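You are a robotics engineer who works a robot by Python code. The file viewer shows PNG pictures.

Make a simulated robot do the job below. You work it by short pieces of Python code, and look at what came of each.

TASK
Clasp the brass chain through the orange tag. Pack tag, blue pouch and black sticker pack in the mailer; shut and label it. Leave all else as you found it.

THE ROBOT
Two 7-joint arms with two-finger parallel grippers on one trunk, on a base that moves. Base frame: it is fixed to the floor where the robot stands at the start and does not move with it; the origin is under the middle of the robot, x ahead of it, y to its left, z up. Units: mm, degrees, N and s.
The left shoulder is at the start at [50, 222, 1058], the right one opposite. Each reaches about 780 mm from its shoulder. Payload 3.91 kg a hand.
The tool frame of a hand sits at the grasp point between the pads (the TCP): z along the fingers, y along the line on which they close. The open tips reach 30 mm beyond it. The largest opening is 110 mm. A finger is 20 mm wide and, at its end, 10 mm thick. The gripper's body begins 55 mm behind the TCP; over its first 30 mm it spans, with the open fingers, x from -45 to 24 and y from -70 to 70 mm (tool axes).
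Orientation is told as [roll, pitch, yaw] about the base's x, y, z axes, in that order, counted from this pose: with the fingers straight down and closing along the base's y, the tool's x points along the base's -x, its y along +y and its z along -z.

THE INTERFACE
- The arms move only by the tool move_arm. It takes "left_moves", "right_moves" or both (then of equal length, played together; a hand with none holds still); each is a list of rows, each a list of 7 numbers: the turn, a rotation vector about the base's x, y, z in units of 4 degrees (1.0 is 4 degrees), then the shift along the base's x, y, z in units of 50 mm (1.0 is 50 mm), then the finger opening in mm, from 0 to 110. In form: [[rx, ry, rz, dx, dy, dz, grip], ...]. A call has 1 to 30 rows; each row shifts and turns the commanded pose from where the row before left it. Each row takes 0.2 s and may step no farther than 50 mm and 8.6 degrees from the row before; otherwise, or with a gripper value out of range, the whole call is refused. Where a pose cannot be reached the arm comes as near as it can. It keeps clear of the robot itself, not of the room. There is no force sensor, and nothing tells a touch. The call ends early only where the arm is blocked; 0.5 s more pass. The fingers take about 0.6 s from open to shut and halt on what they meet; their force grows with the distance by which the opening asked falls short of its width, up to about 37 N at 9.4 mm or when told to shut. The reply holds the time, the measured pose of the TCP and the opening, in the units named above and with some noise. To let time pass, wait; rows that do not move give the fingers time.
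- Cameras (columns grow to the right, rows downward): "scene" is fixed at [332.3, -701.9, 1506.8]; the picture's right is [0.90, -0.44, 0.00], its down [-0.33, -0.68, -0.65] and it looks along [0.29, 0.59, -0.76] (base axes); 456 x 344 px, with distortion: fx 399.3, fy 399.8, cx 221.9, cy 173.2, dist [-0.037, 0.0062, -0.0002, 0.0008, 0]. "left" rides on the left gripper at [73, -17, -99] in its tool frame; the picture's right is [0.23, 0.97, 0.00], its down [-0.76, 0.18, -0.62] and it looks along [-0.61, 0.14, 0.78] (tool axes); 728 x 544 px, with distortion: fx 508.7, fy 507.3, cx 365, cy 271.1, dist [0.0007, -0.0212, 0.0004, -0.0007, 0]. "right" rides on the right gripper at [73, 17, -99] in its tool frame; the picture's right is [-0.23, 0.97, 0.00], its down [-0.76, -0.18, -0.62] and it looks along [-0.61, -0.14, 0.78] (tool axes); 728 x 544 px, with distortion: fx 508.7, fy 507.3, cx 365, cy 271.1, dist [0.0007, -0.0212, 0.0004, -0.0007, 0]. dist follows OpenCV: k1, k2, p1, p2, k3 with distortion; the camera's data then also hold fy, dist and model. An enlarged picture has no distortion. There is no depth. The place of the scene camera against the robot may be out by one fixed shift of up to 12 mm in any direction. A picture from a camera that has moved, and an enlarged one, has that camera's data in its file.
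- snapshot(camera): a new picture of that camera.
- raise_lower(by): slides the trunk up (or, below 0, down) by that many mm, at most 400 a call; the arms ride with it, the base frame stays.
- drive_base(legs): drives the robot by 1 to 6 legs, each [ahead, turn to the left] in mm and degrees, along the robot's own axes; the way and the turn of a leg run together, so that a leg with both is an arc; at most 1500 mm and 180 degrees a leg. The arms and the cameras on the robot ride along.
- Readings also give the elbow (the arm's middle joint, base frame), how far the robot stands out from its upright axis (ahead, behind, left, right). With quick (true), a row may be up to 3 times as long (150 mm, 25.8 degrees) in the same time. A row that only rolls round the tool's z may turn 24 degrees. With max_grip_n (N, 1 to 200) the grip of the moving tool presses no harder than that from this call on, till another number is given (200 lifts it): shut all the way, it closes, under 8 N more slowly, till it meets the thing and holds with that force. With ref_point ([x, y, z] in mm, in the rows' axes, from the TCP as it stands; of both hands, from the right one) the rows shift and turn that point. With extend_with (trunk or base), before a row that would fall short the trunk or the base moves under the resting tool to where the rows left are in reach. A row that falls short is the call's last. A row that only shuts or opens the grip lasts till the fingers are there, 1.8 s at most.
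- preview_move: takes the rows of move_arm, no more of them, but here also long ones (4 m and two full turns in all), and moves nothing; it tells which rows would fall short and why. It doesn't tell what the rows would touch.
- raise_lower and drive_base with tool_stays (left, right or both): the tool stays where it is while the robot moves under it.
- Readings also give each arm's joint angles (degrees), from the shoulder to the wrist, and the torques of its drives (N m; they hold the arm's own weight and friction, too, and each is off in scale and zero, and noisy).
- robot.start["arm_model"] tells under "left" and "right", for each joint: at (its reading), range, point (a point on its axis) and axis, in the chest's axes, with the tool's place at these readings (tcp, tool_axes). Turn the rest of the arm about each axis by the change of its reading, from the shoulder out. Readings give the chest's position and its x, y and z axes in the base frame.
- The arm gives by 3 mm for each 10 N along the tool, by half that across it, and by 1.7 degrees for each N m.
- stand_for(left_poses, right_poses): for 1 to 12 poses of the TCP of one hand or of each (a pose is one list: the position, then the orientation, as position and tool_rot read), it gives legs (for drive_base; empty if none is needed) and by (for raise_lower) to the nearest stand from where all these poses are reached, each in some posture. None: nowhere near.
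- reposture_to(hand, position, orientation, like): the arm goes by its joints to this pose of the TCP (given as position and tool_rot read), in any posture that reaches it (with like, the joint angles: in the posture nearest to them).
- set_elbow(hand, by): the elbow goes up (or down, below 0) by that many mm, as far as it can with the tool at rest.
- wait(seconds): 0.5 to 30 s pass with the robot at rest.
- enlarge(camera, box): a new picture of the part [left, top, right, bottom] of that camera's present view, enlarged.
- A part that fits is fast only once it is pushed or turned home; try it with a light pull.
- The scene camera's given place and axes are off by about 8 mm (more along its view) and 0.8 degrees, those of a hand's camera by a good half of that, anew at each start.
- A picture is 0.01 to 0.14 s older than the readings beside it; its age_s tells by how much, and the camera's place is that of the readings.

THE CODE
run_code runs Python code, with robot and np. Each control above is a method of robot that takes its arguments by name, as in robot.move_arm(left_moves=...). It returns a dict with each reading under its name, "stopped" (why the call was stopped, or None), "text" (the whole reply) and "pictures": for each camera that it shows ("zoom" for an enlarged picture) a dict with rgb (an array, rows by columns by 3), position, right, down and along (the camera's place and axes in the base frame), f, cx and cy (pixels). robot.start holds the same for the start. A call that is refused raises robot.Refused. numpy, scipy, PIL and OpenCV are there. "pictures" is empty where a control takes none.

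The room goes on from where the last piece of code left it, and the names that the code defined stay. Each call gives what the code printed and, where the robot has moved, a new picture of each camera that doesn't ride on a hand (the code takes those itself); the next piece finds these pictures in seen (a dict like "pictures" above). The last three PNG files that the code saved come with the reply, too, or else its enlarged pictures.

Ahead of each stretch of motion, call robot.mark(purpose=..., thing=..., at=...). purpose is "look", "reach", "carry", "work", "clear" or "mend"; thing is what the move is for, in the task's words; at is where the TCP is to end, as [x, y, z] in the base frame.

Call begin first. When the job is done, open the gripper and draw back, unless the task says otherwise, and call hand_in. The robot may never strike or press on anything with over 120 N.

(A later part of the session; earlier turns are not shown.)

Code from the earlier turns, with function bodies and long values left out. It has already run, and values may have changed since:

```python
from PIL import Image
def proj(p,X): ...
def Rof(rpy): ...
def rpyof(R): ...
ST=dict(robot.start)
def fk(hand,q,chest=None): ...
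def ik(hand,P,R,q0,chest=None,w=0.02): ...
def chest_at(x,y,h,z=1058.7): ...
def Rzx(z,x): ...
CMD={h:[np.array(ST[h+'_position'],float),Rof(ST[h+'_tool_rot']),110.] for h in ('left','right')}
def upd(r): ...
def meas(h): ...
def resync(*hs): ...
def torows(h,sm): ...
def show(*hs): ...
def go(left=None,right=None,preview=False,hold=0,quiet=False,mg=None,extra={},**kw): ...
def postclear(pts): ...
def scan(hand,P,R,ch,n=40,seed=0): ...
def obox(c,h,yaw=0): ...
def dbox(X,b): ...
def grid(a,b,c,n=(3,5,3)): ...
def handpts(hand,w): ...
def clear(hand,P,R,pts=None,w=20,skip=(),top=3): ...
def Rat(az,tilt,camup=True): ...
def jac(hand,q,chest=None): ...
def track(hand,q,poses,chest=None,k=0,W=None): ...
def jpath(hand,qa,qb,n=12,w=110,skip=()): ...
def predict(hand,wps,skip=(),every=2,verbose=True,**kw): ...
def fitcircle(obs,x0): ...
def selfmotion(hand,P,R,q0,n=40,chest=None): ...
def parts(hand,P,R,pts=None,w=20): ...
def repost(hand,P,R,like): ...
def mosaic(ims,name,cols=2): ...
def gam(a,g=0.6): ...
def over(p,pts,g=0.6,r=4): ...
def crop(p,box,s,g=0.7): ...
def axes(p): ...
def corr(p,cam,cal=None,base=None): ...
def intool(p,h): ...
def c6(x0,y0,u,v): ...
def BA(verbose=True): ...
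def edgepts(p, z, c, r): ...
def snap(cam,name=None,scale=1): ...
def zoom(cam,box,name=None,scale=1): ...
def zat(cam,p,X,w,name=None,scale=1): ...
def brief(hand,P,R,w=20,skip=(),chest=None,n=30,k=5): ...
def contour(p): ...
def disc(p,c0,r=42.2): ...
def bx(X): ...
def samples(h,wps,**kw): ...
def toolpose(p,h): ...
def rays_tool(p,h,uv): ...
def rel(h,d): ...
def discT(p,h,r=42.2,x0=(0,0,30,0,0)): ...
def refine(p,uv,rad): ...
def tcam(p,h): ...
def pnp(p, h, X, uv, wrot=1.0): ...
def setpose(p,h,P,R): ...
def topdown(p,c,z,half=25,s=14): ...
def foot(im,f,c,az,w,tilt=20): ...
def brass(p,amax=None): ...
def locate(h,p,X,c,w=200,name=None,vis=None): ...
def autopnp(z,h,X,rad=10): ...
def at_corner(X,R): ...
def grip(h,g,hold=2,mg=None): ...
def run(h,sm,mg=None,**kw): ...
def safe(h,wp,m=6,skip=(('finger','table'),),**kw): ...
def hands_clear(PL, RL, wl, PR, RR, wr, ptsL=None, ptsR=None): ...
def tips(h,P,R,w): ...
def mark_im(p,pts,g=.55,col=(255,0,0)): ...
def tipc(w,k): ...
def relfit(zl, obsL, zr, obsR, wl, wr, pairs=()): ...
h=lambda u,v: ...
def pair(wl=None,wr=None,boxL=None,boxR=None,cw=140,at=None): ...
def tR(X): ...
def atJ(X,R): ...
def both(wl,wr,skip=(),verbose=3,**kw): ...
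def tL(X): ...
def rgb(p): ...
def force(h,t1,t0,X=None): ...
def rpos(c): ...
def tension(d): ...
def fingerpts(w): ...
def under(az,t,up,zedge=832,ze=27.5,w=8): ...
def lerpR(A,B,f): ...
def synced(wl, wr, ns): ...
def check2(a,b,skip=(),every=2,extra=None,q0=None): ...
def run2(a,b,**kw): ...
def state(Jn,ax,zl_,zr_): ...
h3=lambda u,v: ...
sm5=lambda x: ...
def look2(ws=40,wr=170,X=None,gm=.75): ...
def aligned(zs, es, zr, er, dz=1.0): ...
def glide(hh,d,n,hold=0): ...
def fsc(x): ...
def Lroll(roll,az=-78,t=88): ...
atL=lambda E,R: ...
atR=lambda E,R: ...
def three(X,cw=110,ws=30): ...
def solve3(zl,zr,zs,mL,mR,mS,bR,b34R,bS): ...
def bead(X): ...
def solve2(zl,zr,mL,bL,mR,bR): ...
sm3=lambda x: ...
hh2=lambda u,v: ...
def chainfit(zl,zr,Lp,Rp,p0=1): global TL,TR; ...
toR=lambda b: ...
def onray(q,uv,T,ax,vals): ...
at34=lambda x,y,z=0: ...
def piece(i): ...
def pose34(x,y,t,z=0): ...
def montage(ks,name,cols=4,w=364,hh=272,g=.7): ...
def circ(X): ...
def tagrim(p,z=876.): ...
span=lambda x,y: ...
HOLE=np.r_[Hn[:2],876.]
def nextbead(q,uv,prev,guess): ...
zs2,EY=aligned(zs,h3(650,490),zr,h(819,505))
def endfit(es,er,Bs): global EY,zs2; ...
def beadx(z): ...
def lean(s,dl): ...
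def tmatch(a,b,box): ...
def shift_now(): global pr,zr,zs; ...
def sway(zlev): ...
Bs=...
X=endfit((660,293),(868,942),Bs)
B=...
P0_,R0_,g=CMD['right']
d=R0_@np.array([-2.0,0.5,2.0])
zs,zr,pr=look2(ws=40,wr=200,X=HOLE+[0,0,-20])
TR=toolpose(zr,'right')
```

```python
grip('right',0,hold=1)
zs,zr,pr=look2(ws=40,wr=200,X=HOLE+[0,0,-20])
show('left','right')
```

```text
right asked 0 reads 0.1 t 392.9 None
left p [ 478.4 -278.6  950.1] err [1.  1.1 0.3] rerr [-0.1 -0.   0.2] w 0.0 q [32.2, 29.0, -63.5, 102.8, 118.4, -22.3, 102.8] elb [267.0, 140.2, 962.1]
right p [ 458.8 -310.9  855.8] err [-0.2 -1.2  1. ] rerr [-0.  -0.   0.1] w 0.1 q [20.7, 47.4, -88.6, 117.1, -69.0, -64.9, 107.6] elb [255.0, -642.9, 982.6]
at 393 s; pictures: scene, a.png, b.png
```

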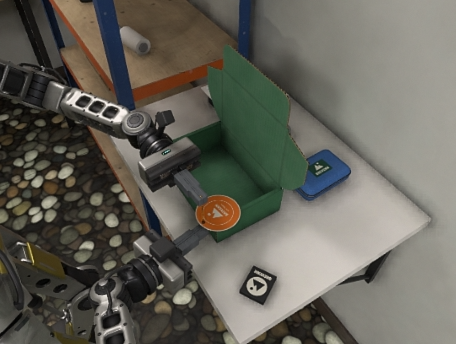

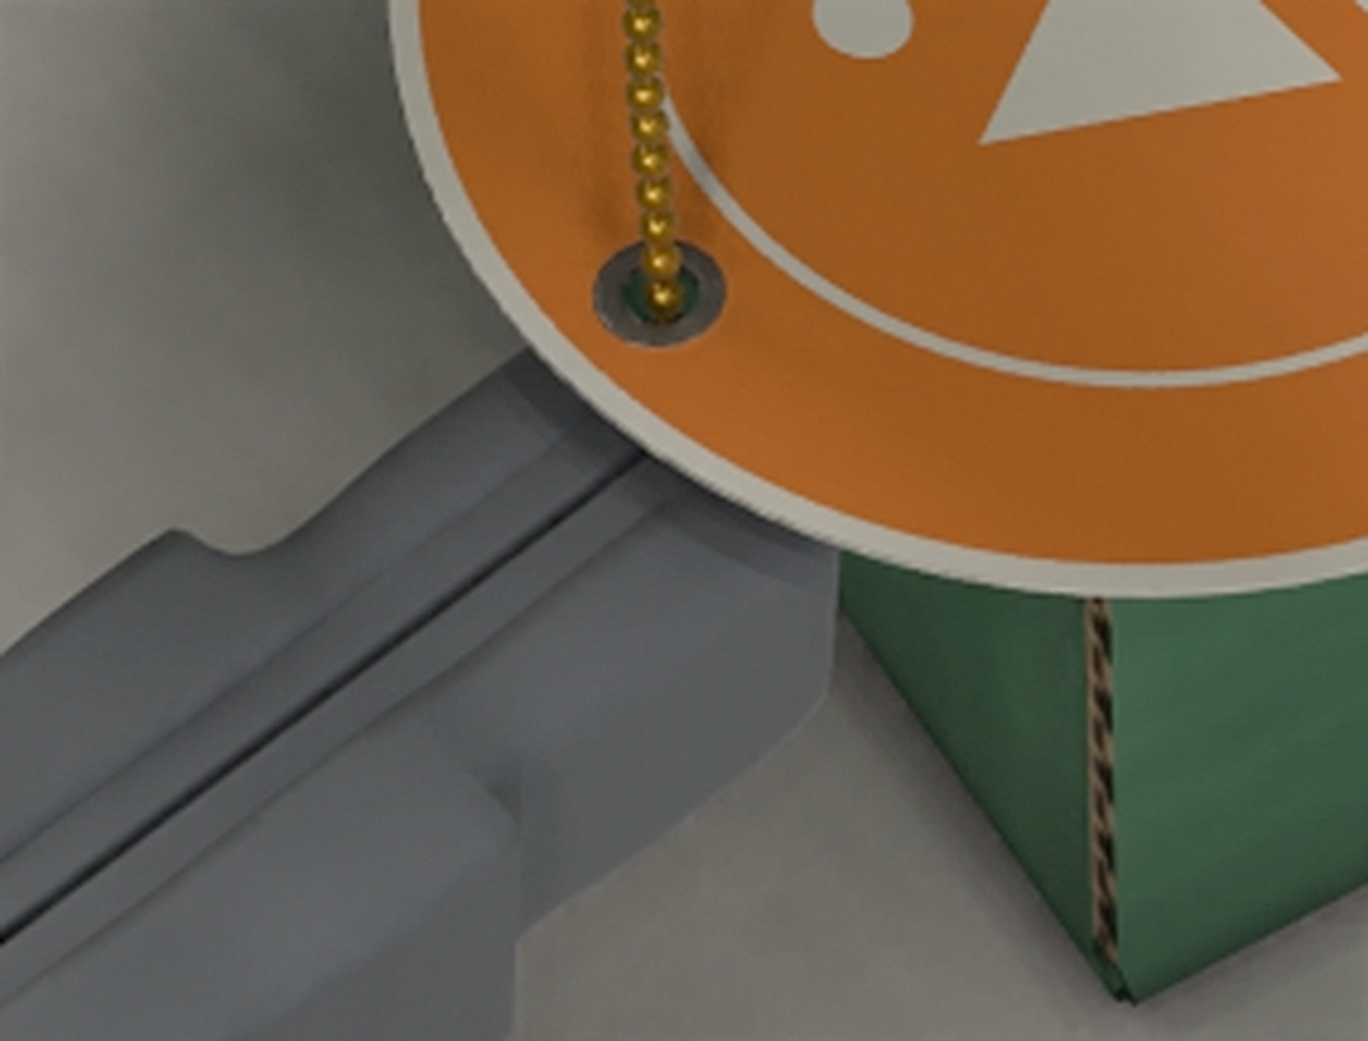

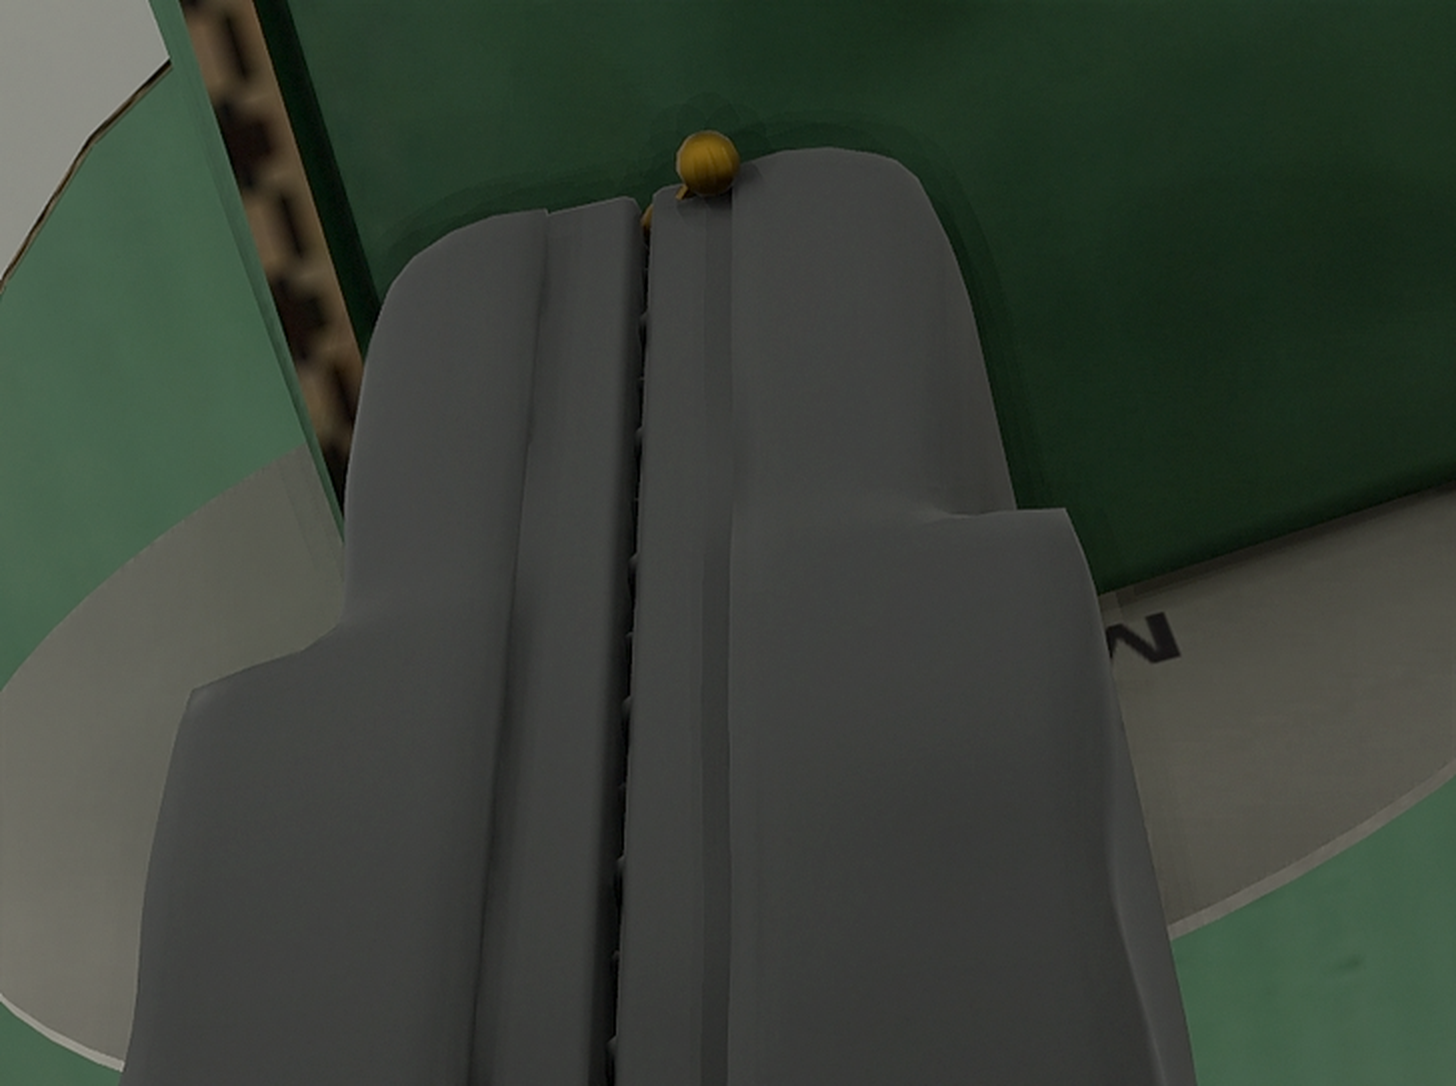

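```python
TR=toolpose(zr,'right')
for uv in ((708,162),(671,221)):
    print(uv,onray(zr,uv,TR,2,(26.5,27.3,28,29)))
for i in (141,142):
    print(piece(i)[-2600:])
pl=snap('left');TL=toolpose(pl,'left')
zl=zat('left',pl,TL[0]+TL[1]@np.array([10,2,26]),130,'a.png',2)
zr2=zat('right',snap('right'),TR[0]+TR[1]@np.array([11,1,27]),90,'b.png',2)
```

```text
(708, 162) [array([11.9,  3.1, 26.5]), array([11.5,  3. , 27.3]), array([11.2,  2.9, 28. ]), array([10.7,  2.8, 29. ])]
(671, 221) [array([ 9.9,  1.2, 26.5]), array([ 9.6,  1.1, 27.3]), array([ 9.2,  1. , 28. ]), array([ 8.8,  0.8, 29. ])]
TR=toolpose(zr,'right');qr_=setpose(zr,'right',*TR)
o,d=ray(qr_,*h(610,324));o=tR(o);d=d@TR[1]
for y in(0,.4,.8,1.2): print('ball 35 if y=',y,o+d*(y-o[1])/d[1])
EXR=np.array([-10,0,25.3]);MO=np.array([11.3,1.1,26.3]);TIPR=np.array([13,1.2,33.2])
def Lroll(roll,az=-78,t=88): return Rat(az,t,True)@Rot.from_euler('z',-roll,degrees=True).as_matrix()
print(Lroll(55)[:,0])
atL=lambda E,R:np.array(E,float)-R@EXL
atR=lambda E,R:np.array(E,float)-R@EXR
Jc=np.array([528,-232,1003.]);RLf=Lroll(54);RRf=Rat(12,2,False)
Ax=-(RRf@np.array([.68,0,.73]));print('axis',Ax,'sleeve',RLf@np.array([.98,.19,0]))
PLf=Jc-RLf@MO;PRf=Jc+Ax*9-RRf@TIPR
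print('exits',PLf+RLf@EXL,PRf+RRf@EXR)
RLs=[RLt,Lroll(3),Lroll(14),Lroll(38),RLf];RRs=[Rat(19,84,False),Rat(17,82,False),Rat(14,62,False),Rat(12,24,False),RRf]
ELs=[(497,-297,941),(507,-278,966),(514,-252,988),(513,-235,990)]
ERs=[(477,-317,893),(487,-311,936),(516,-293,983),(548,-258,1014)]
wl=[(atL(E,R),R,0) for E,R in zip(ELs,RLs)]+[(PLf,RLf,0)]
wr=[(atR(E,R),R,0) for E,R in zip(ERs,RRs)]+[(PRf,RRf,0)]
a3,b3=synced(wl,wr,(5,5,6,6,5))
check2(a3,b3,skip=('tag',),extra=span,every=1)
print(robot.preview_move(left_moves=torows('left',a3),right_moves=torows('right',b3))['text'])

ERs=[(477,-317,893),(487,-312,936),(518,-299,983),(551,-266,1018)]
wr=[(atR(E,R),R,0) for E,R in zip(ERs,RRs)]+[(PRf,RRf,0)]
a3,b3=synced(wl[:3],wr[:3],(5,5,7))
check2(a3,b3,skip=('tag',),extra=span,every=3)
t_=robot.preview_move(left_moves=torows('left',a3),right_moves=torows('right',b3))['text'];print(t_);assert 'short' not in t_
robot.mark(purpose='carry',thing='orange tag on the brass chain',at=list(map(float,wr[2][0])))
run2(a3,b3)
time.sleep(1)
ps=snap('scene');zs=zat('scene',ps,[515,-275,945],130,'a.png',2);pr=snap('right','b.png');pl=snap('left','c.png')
at 393 s; pictures: a.png, b.png
```

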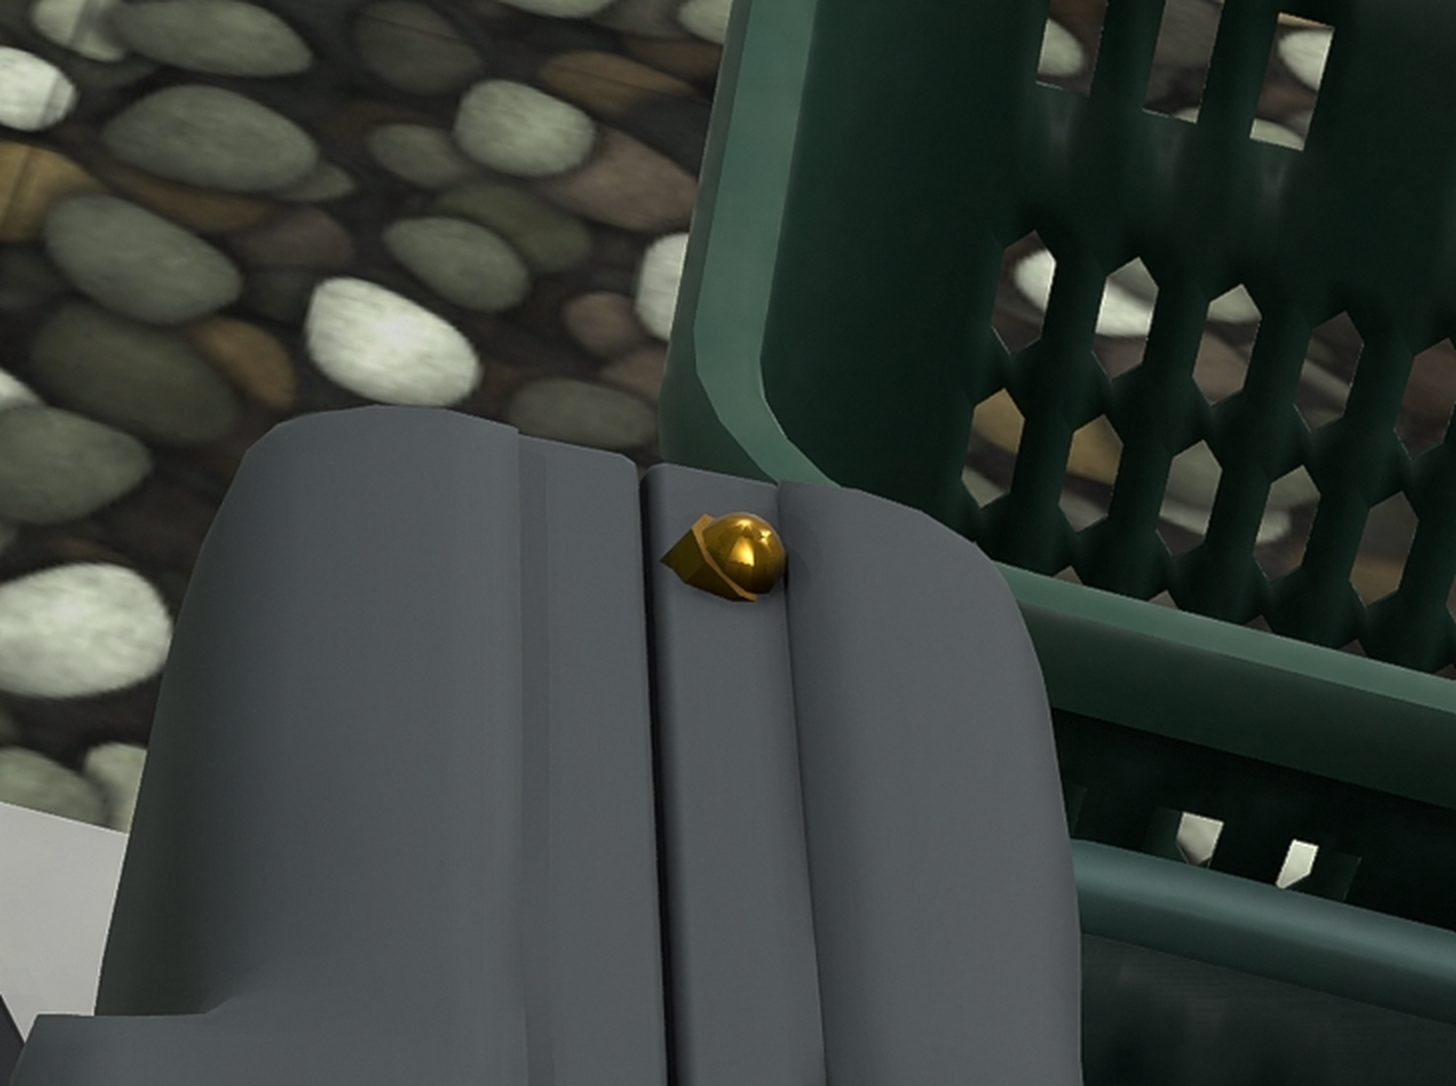

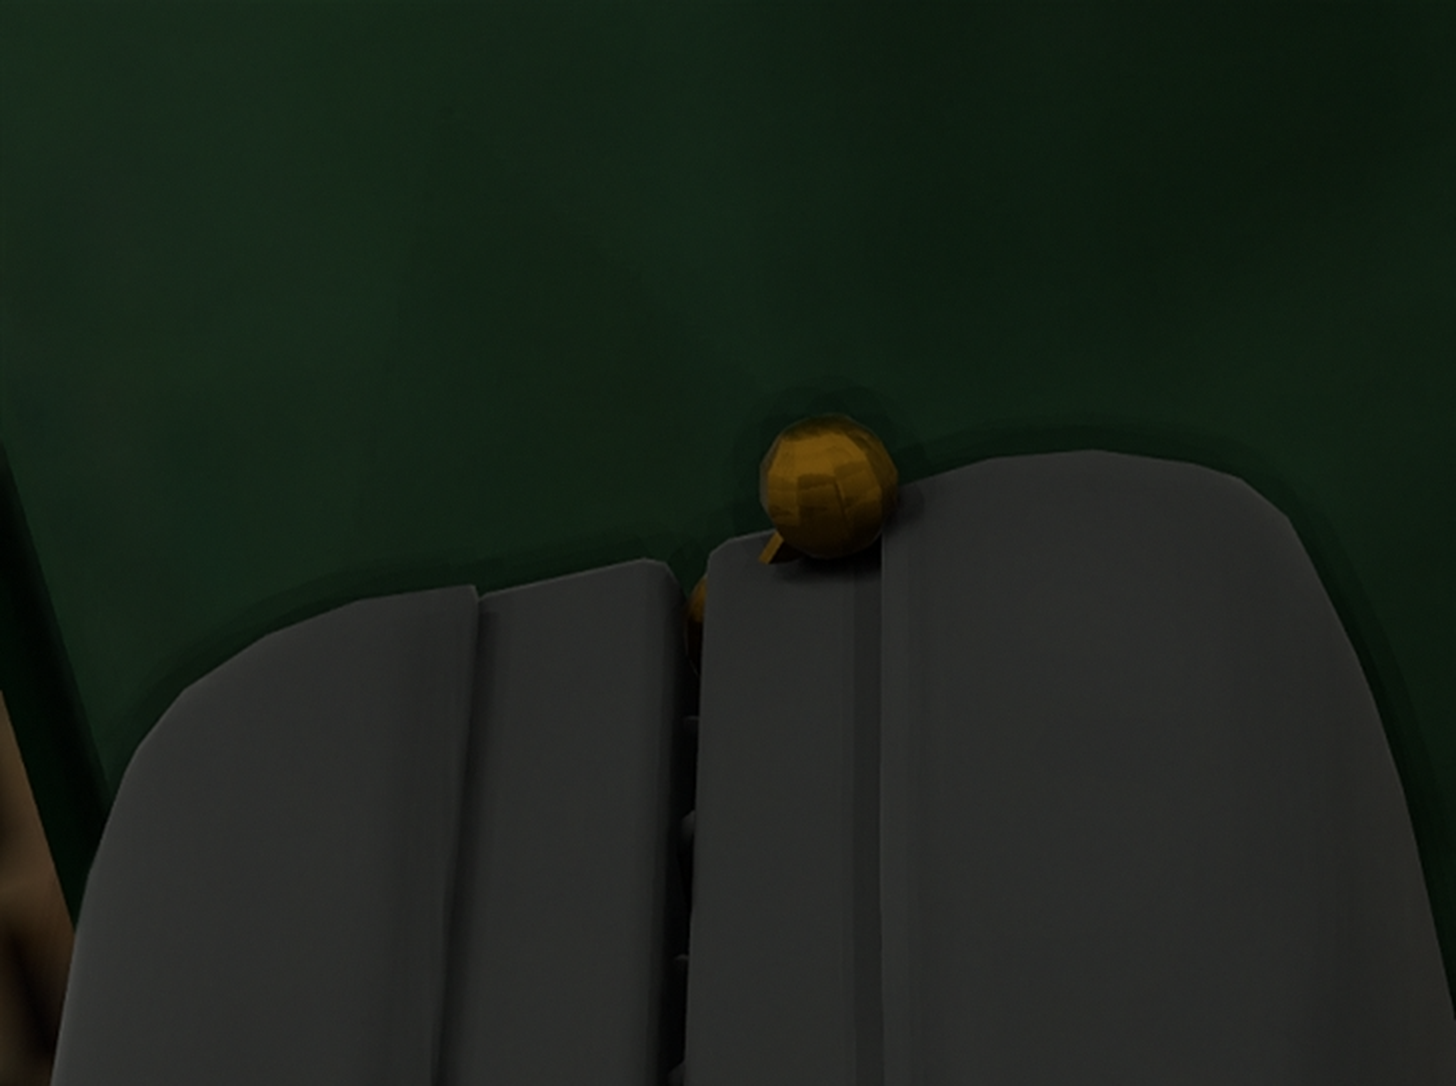

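```python
P0_,R0_,g=CMD['right'];d=R0_@np.array([1.15,-0.1,0.0])
robot.mark(purpose='mend',thing='brass chain end',at=list(map(float,P0_+d)))
run('right',[(P0_,R0_,7),(P0_+d*.3,R0_,7),(P0_+d,R0_,7),(P0_+d,R0_,7)])
TR=toolpose(snap('right'),'right')
zr=zat('right',snap('right'),TR[0]+TR[1]@np.array([6,0,27]),130)
Image.fromarray(np.uint8(255*(zr['rgb']/255.)**.7)).resize((1456,1086),Image.LANCZOS).save('b.png')
```

```text
t 394.1
right p [ 458.4 -310.8  854.9] err [-0.5 -1.   1.3] rerr [-0.  -0.   0.1] w 7.3 q [20.7, 47.3, -88.6, 116.7, -69.2, -64.8, 107.8] elb [253.2, -642.9, 983.7]
at 394 s; pictures: scene, b.png
```

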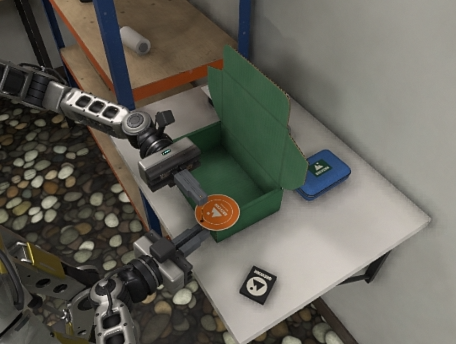

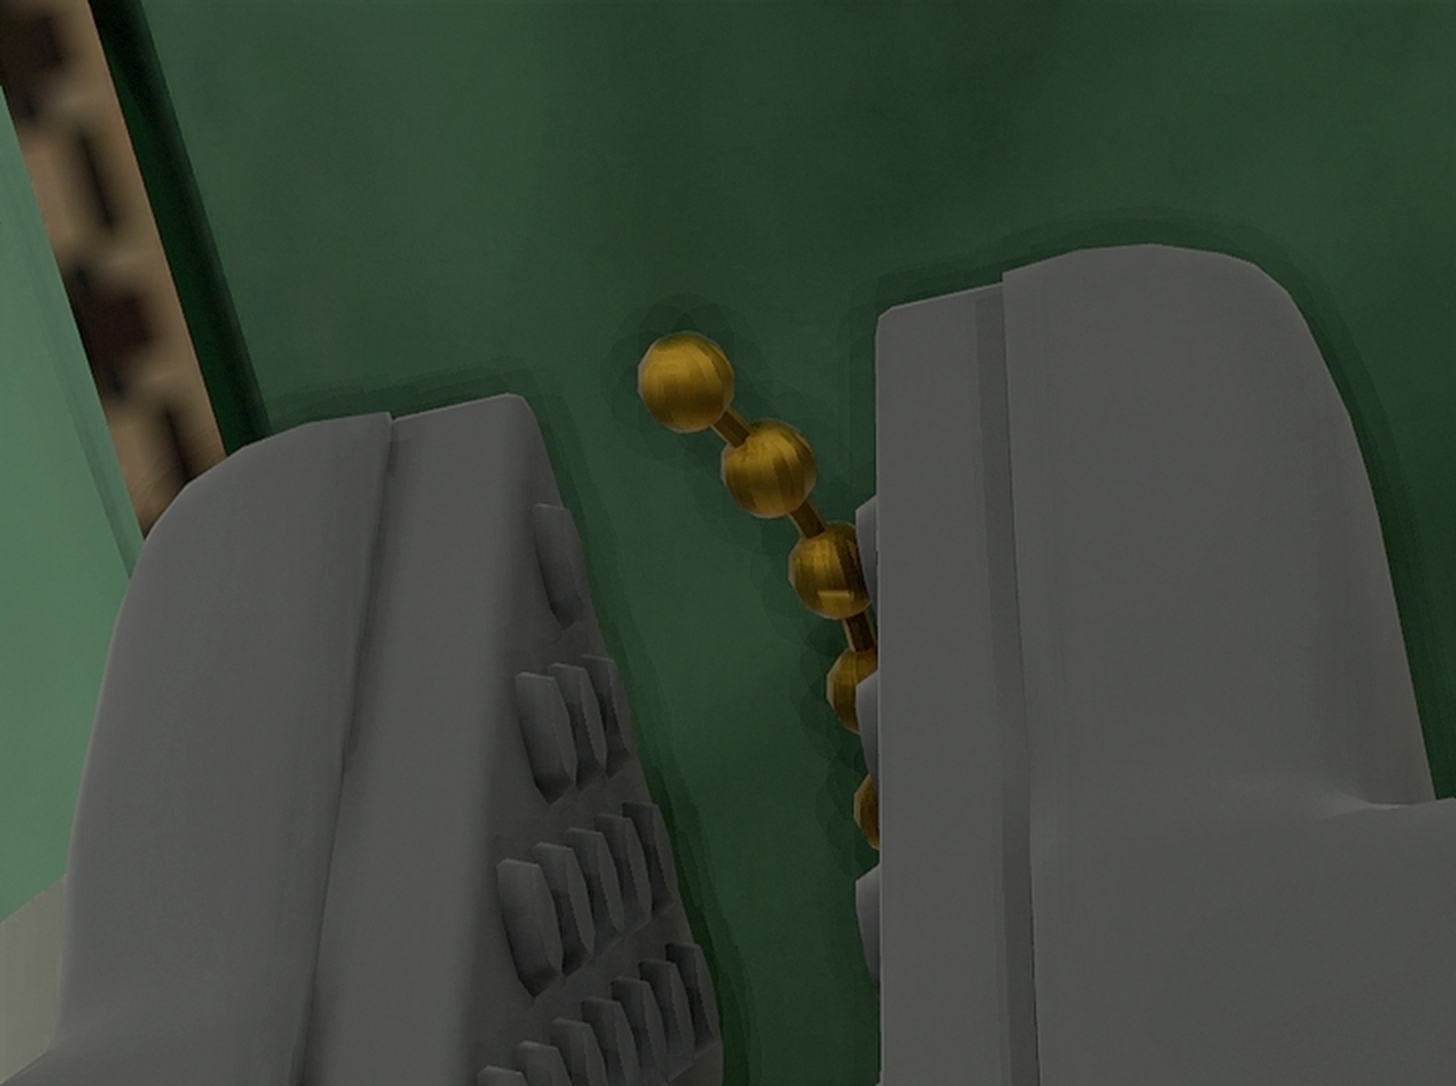

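```python
TR=toolpose(zr,'right')
for uv in ((686,382),(768,468),(836,571),(873,690)):
    print(uv,onray(zr,uv,TR,2,(26.5,27.3,28,29)))
def lookR(w=130,at=(6,0,27),name='b.png',gm=.7):
    global TR
    p=snap('right');TR=toolpose(p,'right');z=zat('right',p,TR[0]+TR[1]@np.array(at,float),w)
    Image.fromarray(np.uint8(255*(z['rgb']/255.)**gm)).resize((1456,1086),Image.LANCZOS).save(name);TR=toolpose(z,'right');return z
grip('right',2.22,hold=2)
zr=lookR()
```

```text
(686, 382) [array([10.6, -0. , 26.5]), array([10.2, -0.1, 27.3]), array([ 9.9, -0.2, 28. ]), array([ 9.4, -0.4, 29. ])]
(768, 468) [array([ 7.9,  1.3, 26.5]), array([ 7.5,  1.2, 27.3]), array([ 7.2,  1.1, 28. ]), array([ 6.7,  1. , 29. ])]
(836, 571) [array([ 4.9,  2.3, 26.5]), array([ 4.5,  2.2, 27.3]), array([ 4.1,  2.1, 28. ]), array([ 3.6,  2. , 29. ])]
(873, 690) [array([ 1.5,  2.4, 26.5]), array([ 1. ,  2.3, 27.3]), array([ 0.7,  2.2, 28. ]), array([ 0.1,  2.1, 29. ])]
right asked 2.22 reads 2.3 t 395.8 None
at 396 s; pictures: scene, b.png
```

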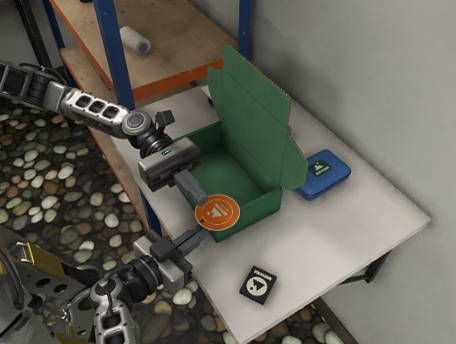

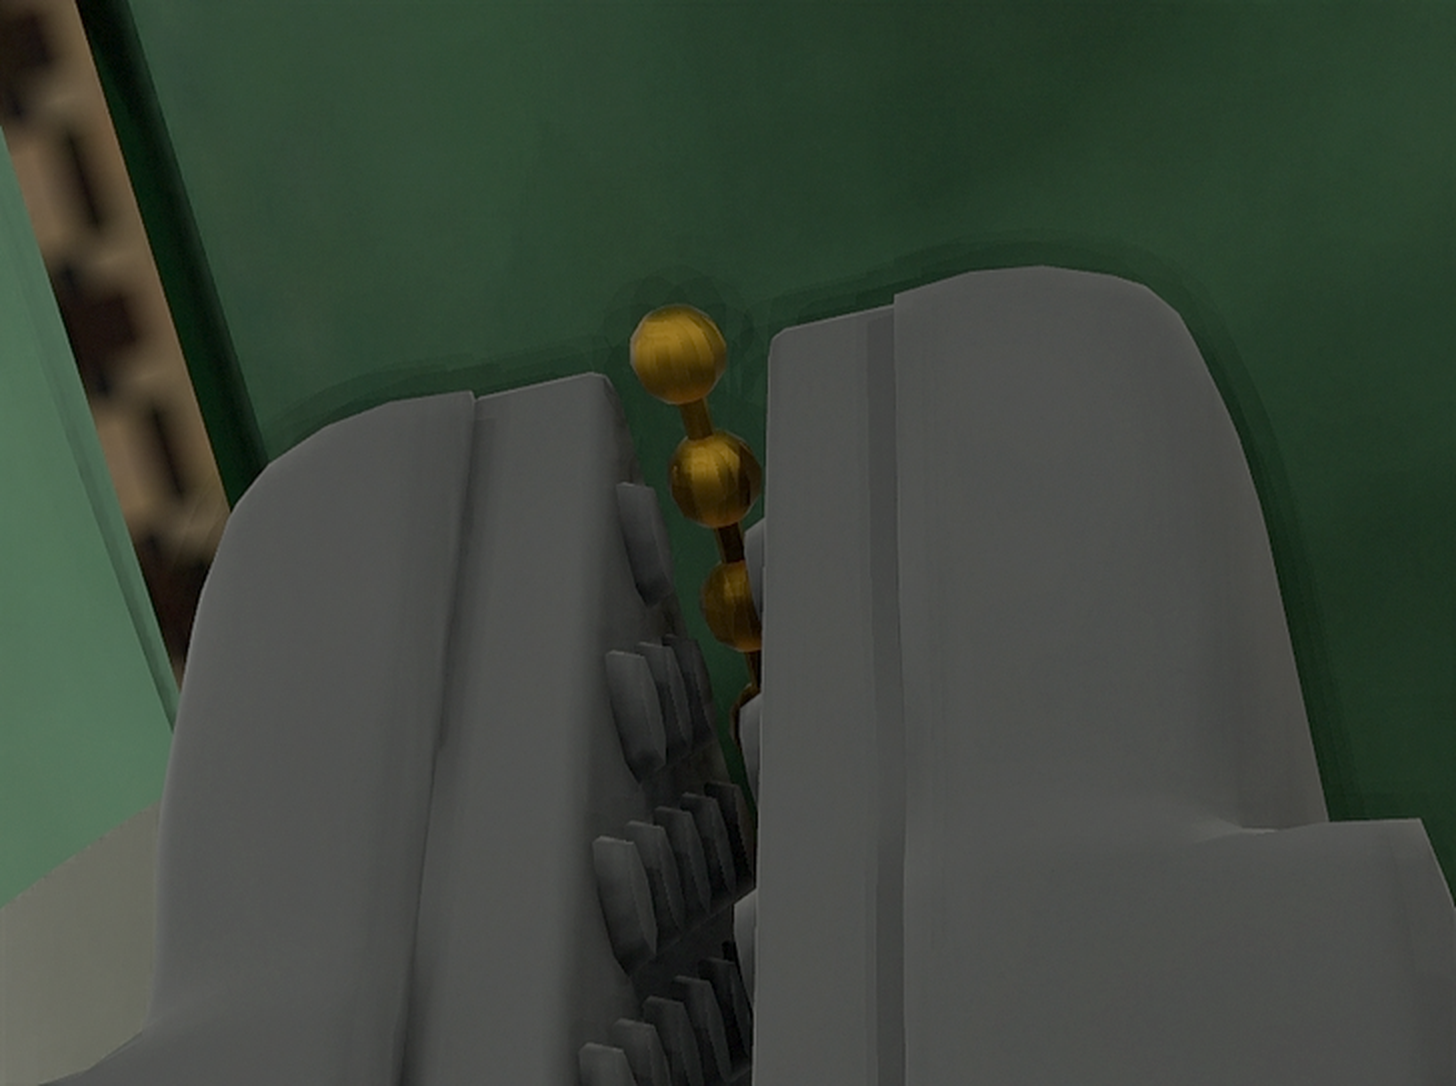

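```python
for uv in ((678,354),(715,479),(746,605)):
    print(uv,onray(zr,uv,TR,2,(26,26.5,27.3,28,29)))
for k,uv in (((1,1),(773,330)),((1,-1),(604,373))):
    print(k,proj(zr,TR[0]+TR[1]@tipc(ST['right_width'],k))*2,uv)
# bead sizes
a=zr['rgb'].astype(float);m=((a[...,0]-a[...,2])>0.45*a[...,0])&(a[...,0]>15)&(a[...,0]>a[...,1])
ys,xs=np.nonzero(m[140:200,300:380]);print(xs.min()+300,xs.max()+300,ys.min()+140,zr['f'])
zs,zr2,pr=look2(ws=40,wr=200,X=HOLE+[0,0,-20])
```

```text
(678, 354) [array([11.5,  0.3, 26. ]), array([11.2,  0.2, 26.5]), array([10.9,  0.1, 27.3]), array([10.6,  0. , 28. ]), array([10.1, -0.1, 29. ])]
(715, 479) [array([ 8.1,  0.3, 26. ]), array([ 7.9,  0.3, 26.5]), array([ 7.5,  0.2, 27.3]), array([ 7.2,  0.1, 28. ]), array([ 6.7, -0.1, 29. ])]
(746, 605) [array([ 4.7,  0.2, 26. ]), array([ 4.4,  0.2, 26.5]), array([ 4. ,  0.1, 27.3]), array([ 3.6, -0. , 28. ]), array([ 3.1, -0.2, 29. ])]
(1, 1) [768.3 329.7] (773, 330)
(1, -1) [606.8 365.7] (604, 373)
316 362 153 2836.2
at 399 s; pictures: a.png, b.png
```

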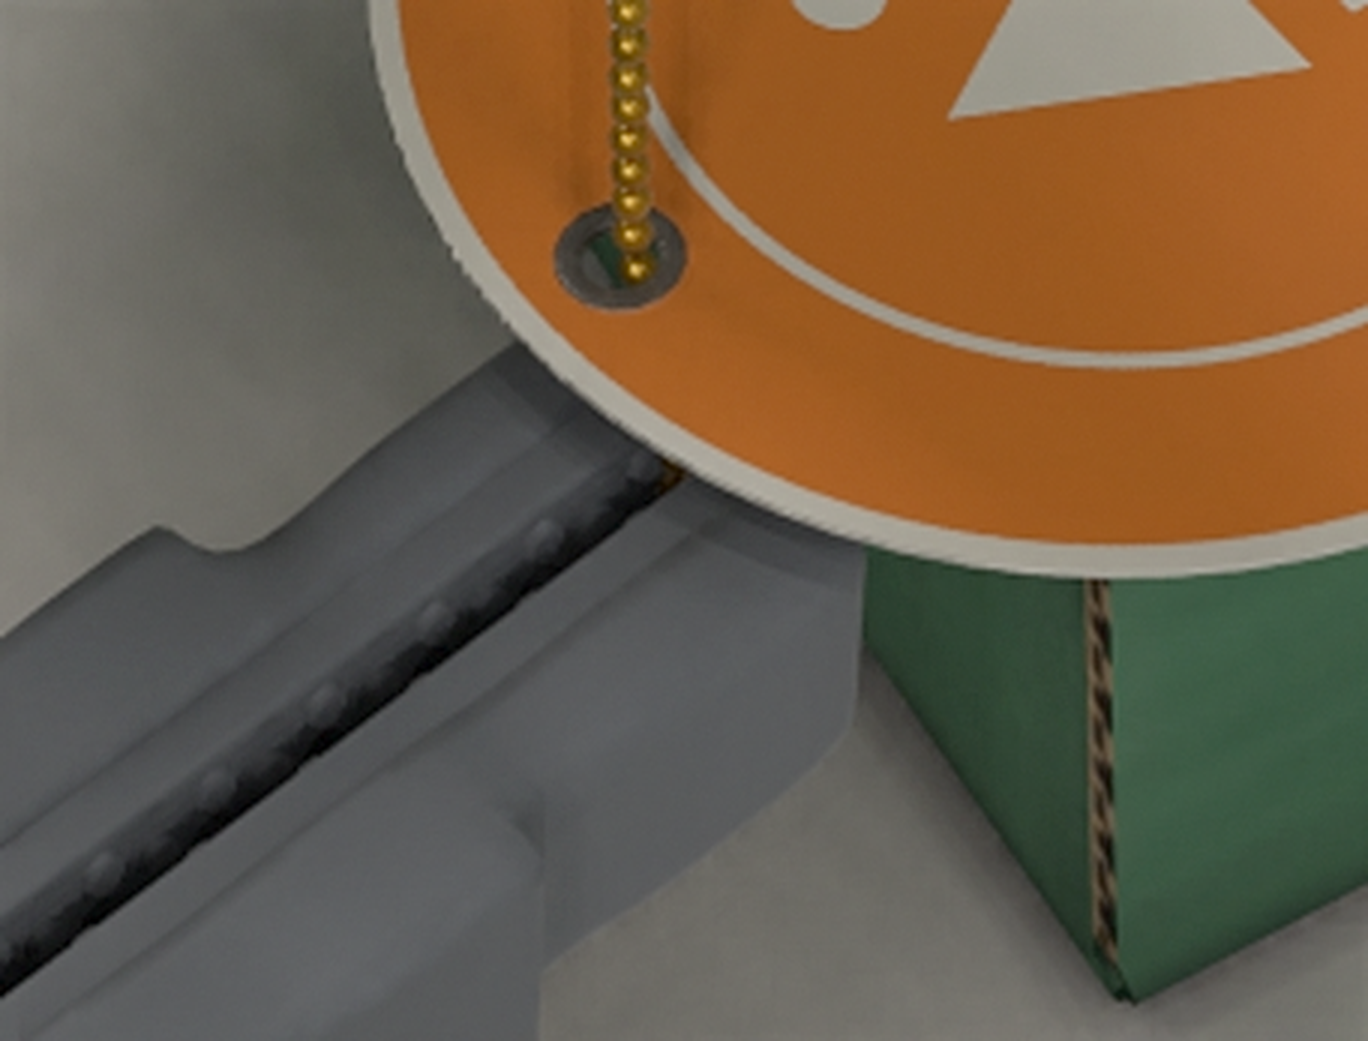

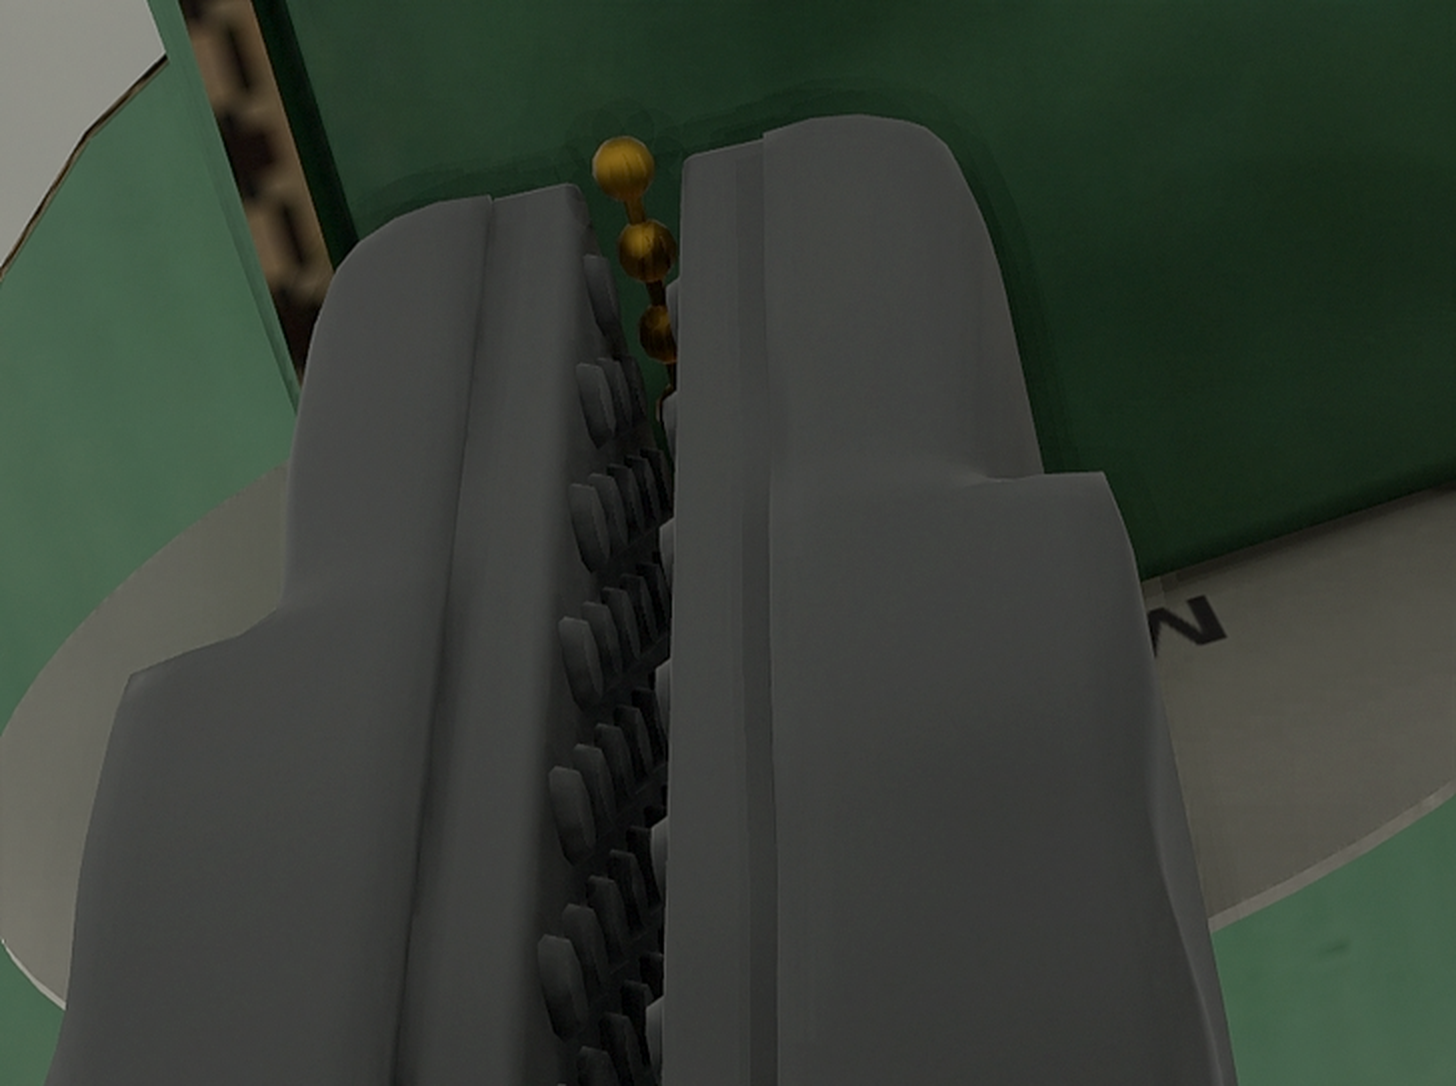

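```python
grip('right',0,hold=1)
zs,zr2,pr=look2(ws=60,wr=200,X=HOLE+[15,0,0])
zr=lookR()
```

```text
right asked 0 reads 0.0 t 402.0 None
at 402 s; pictures: scene, a.png, b.png
```

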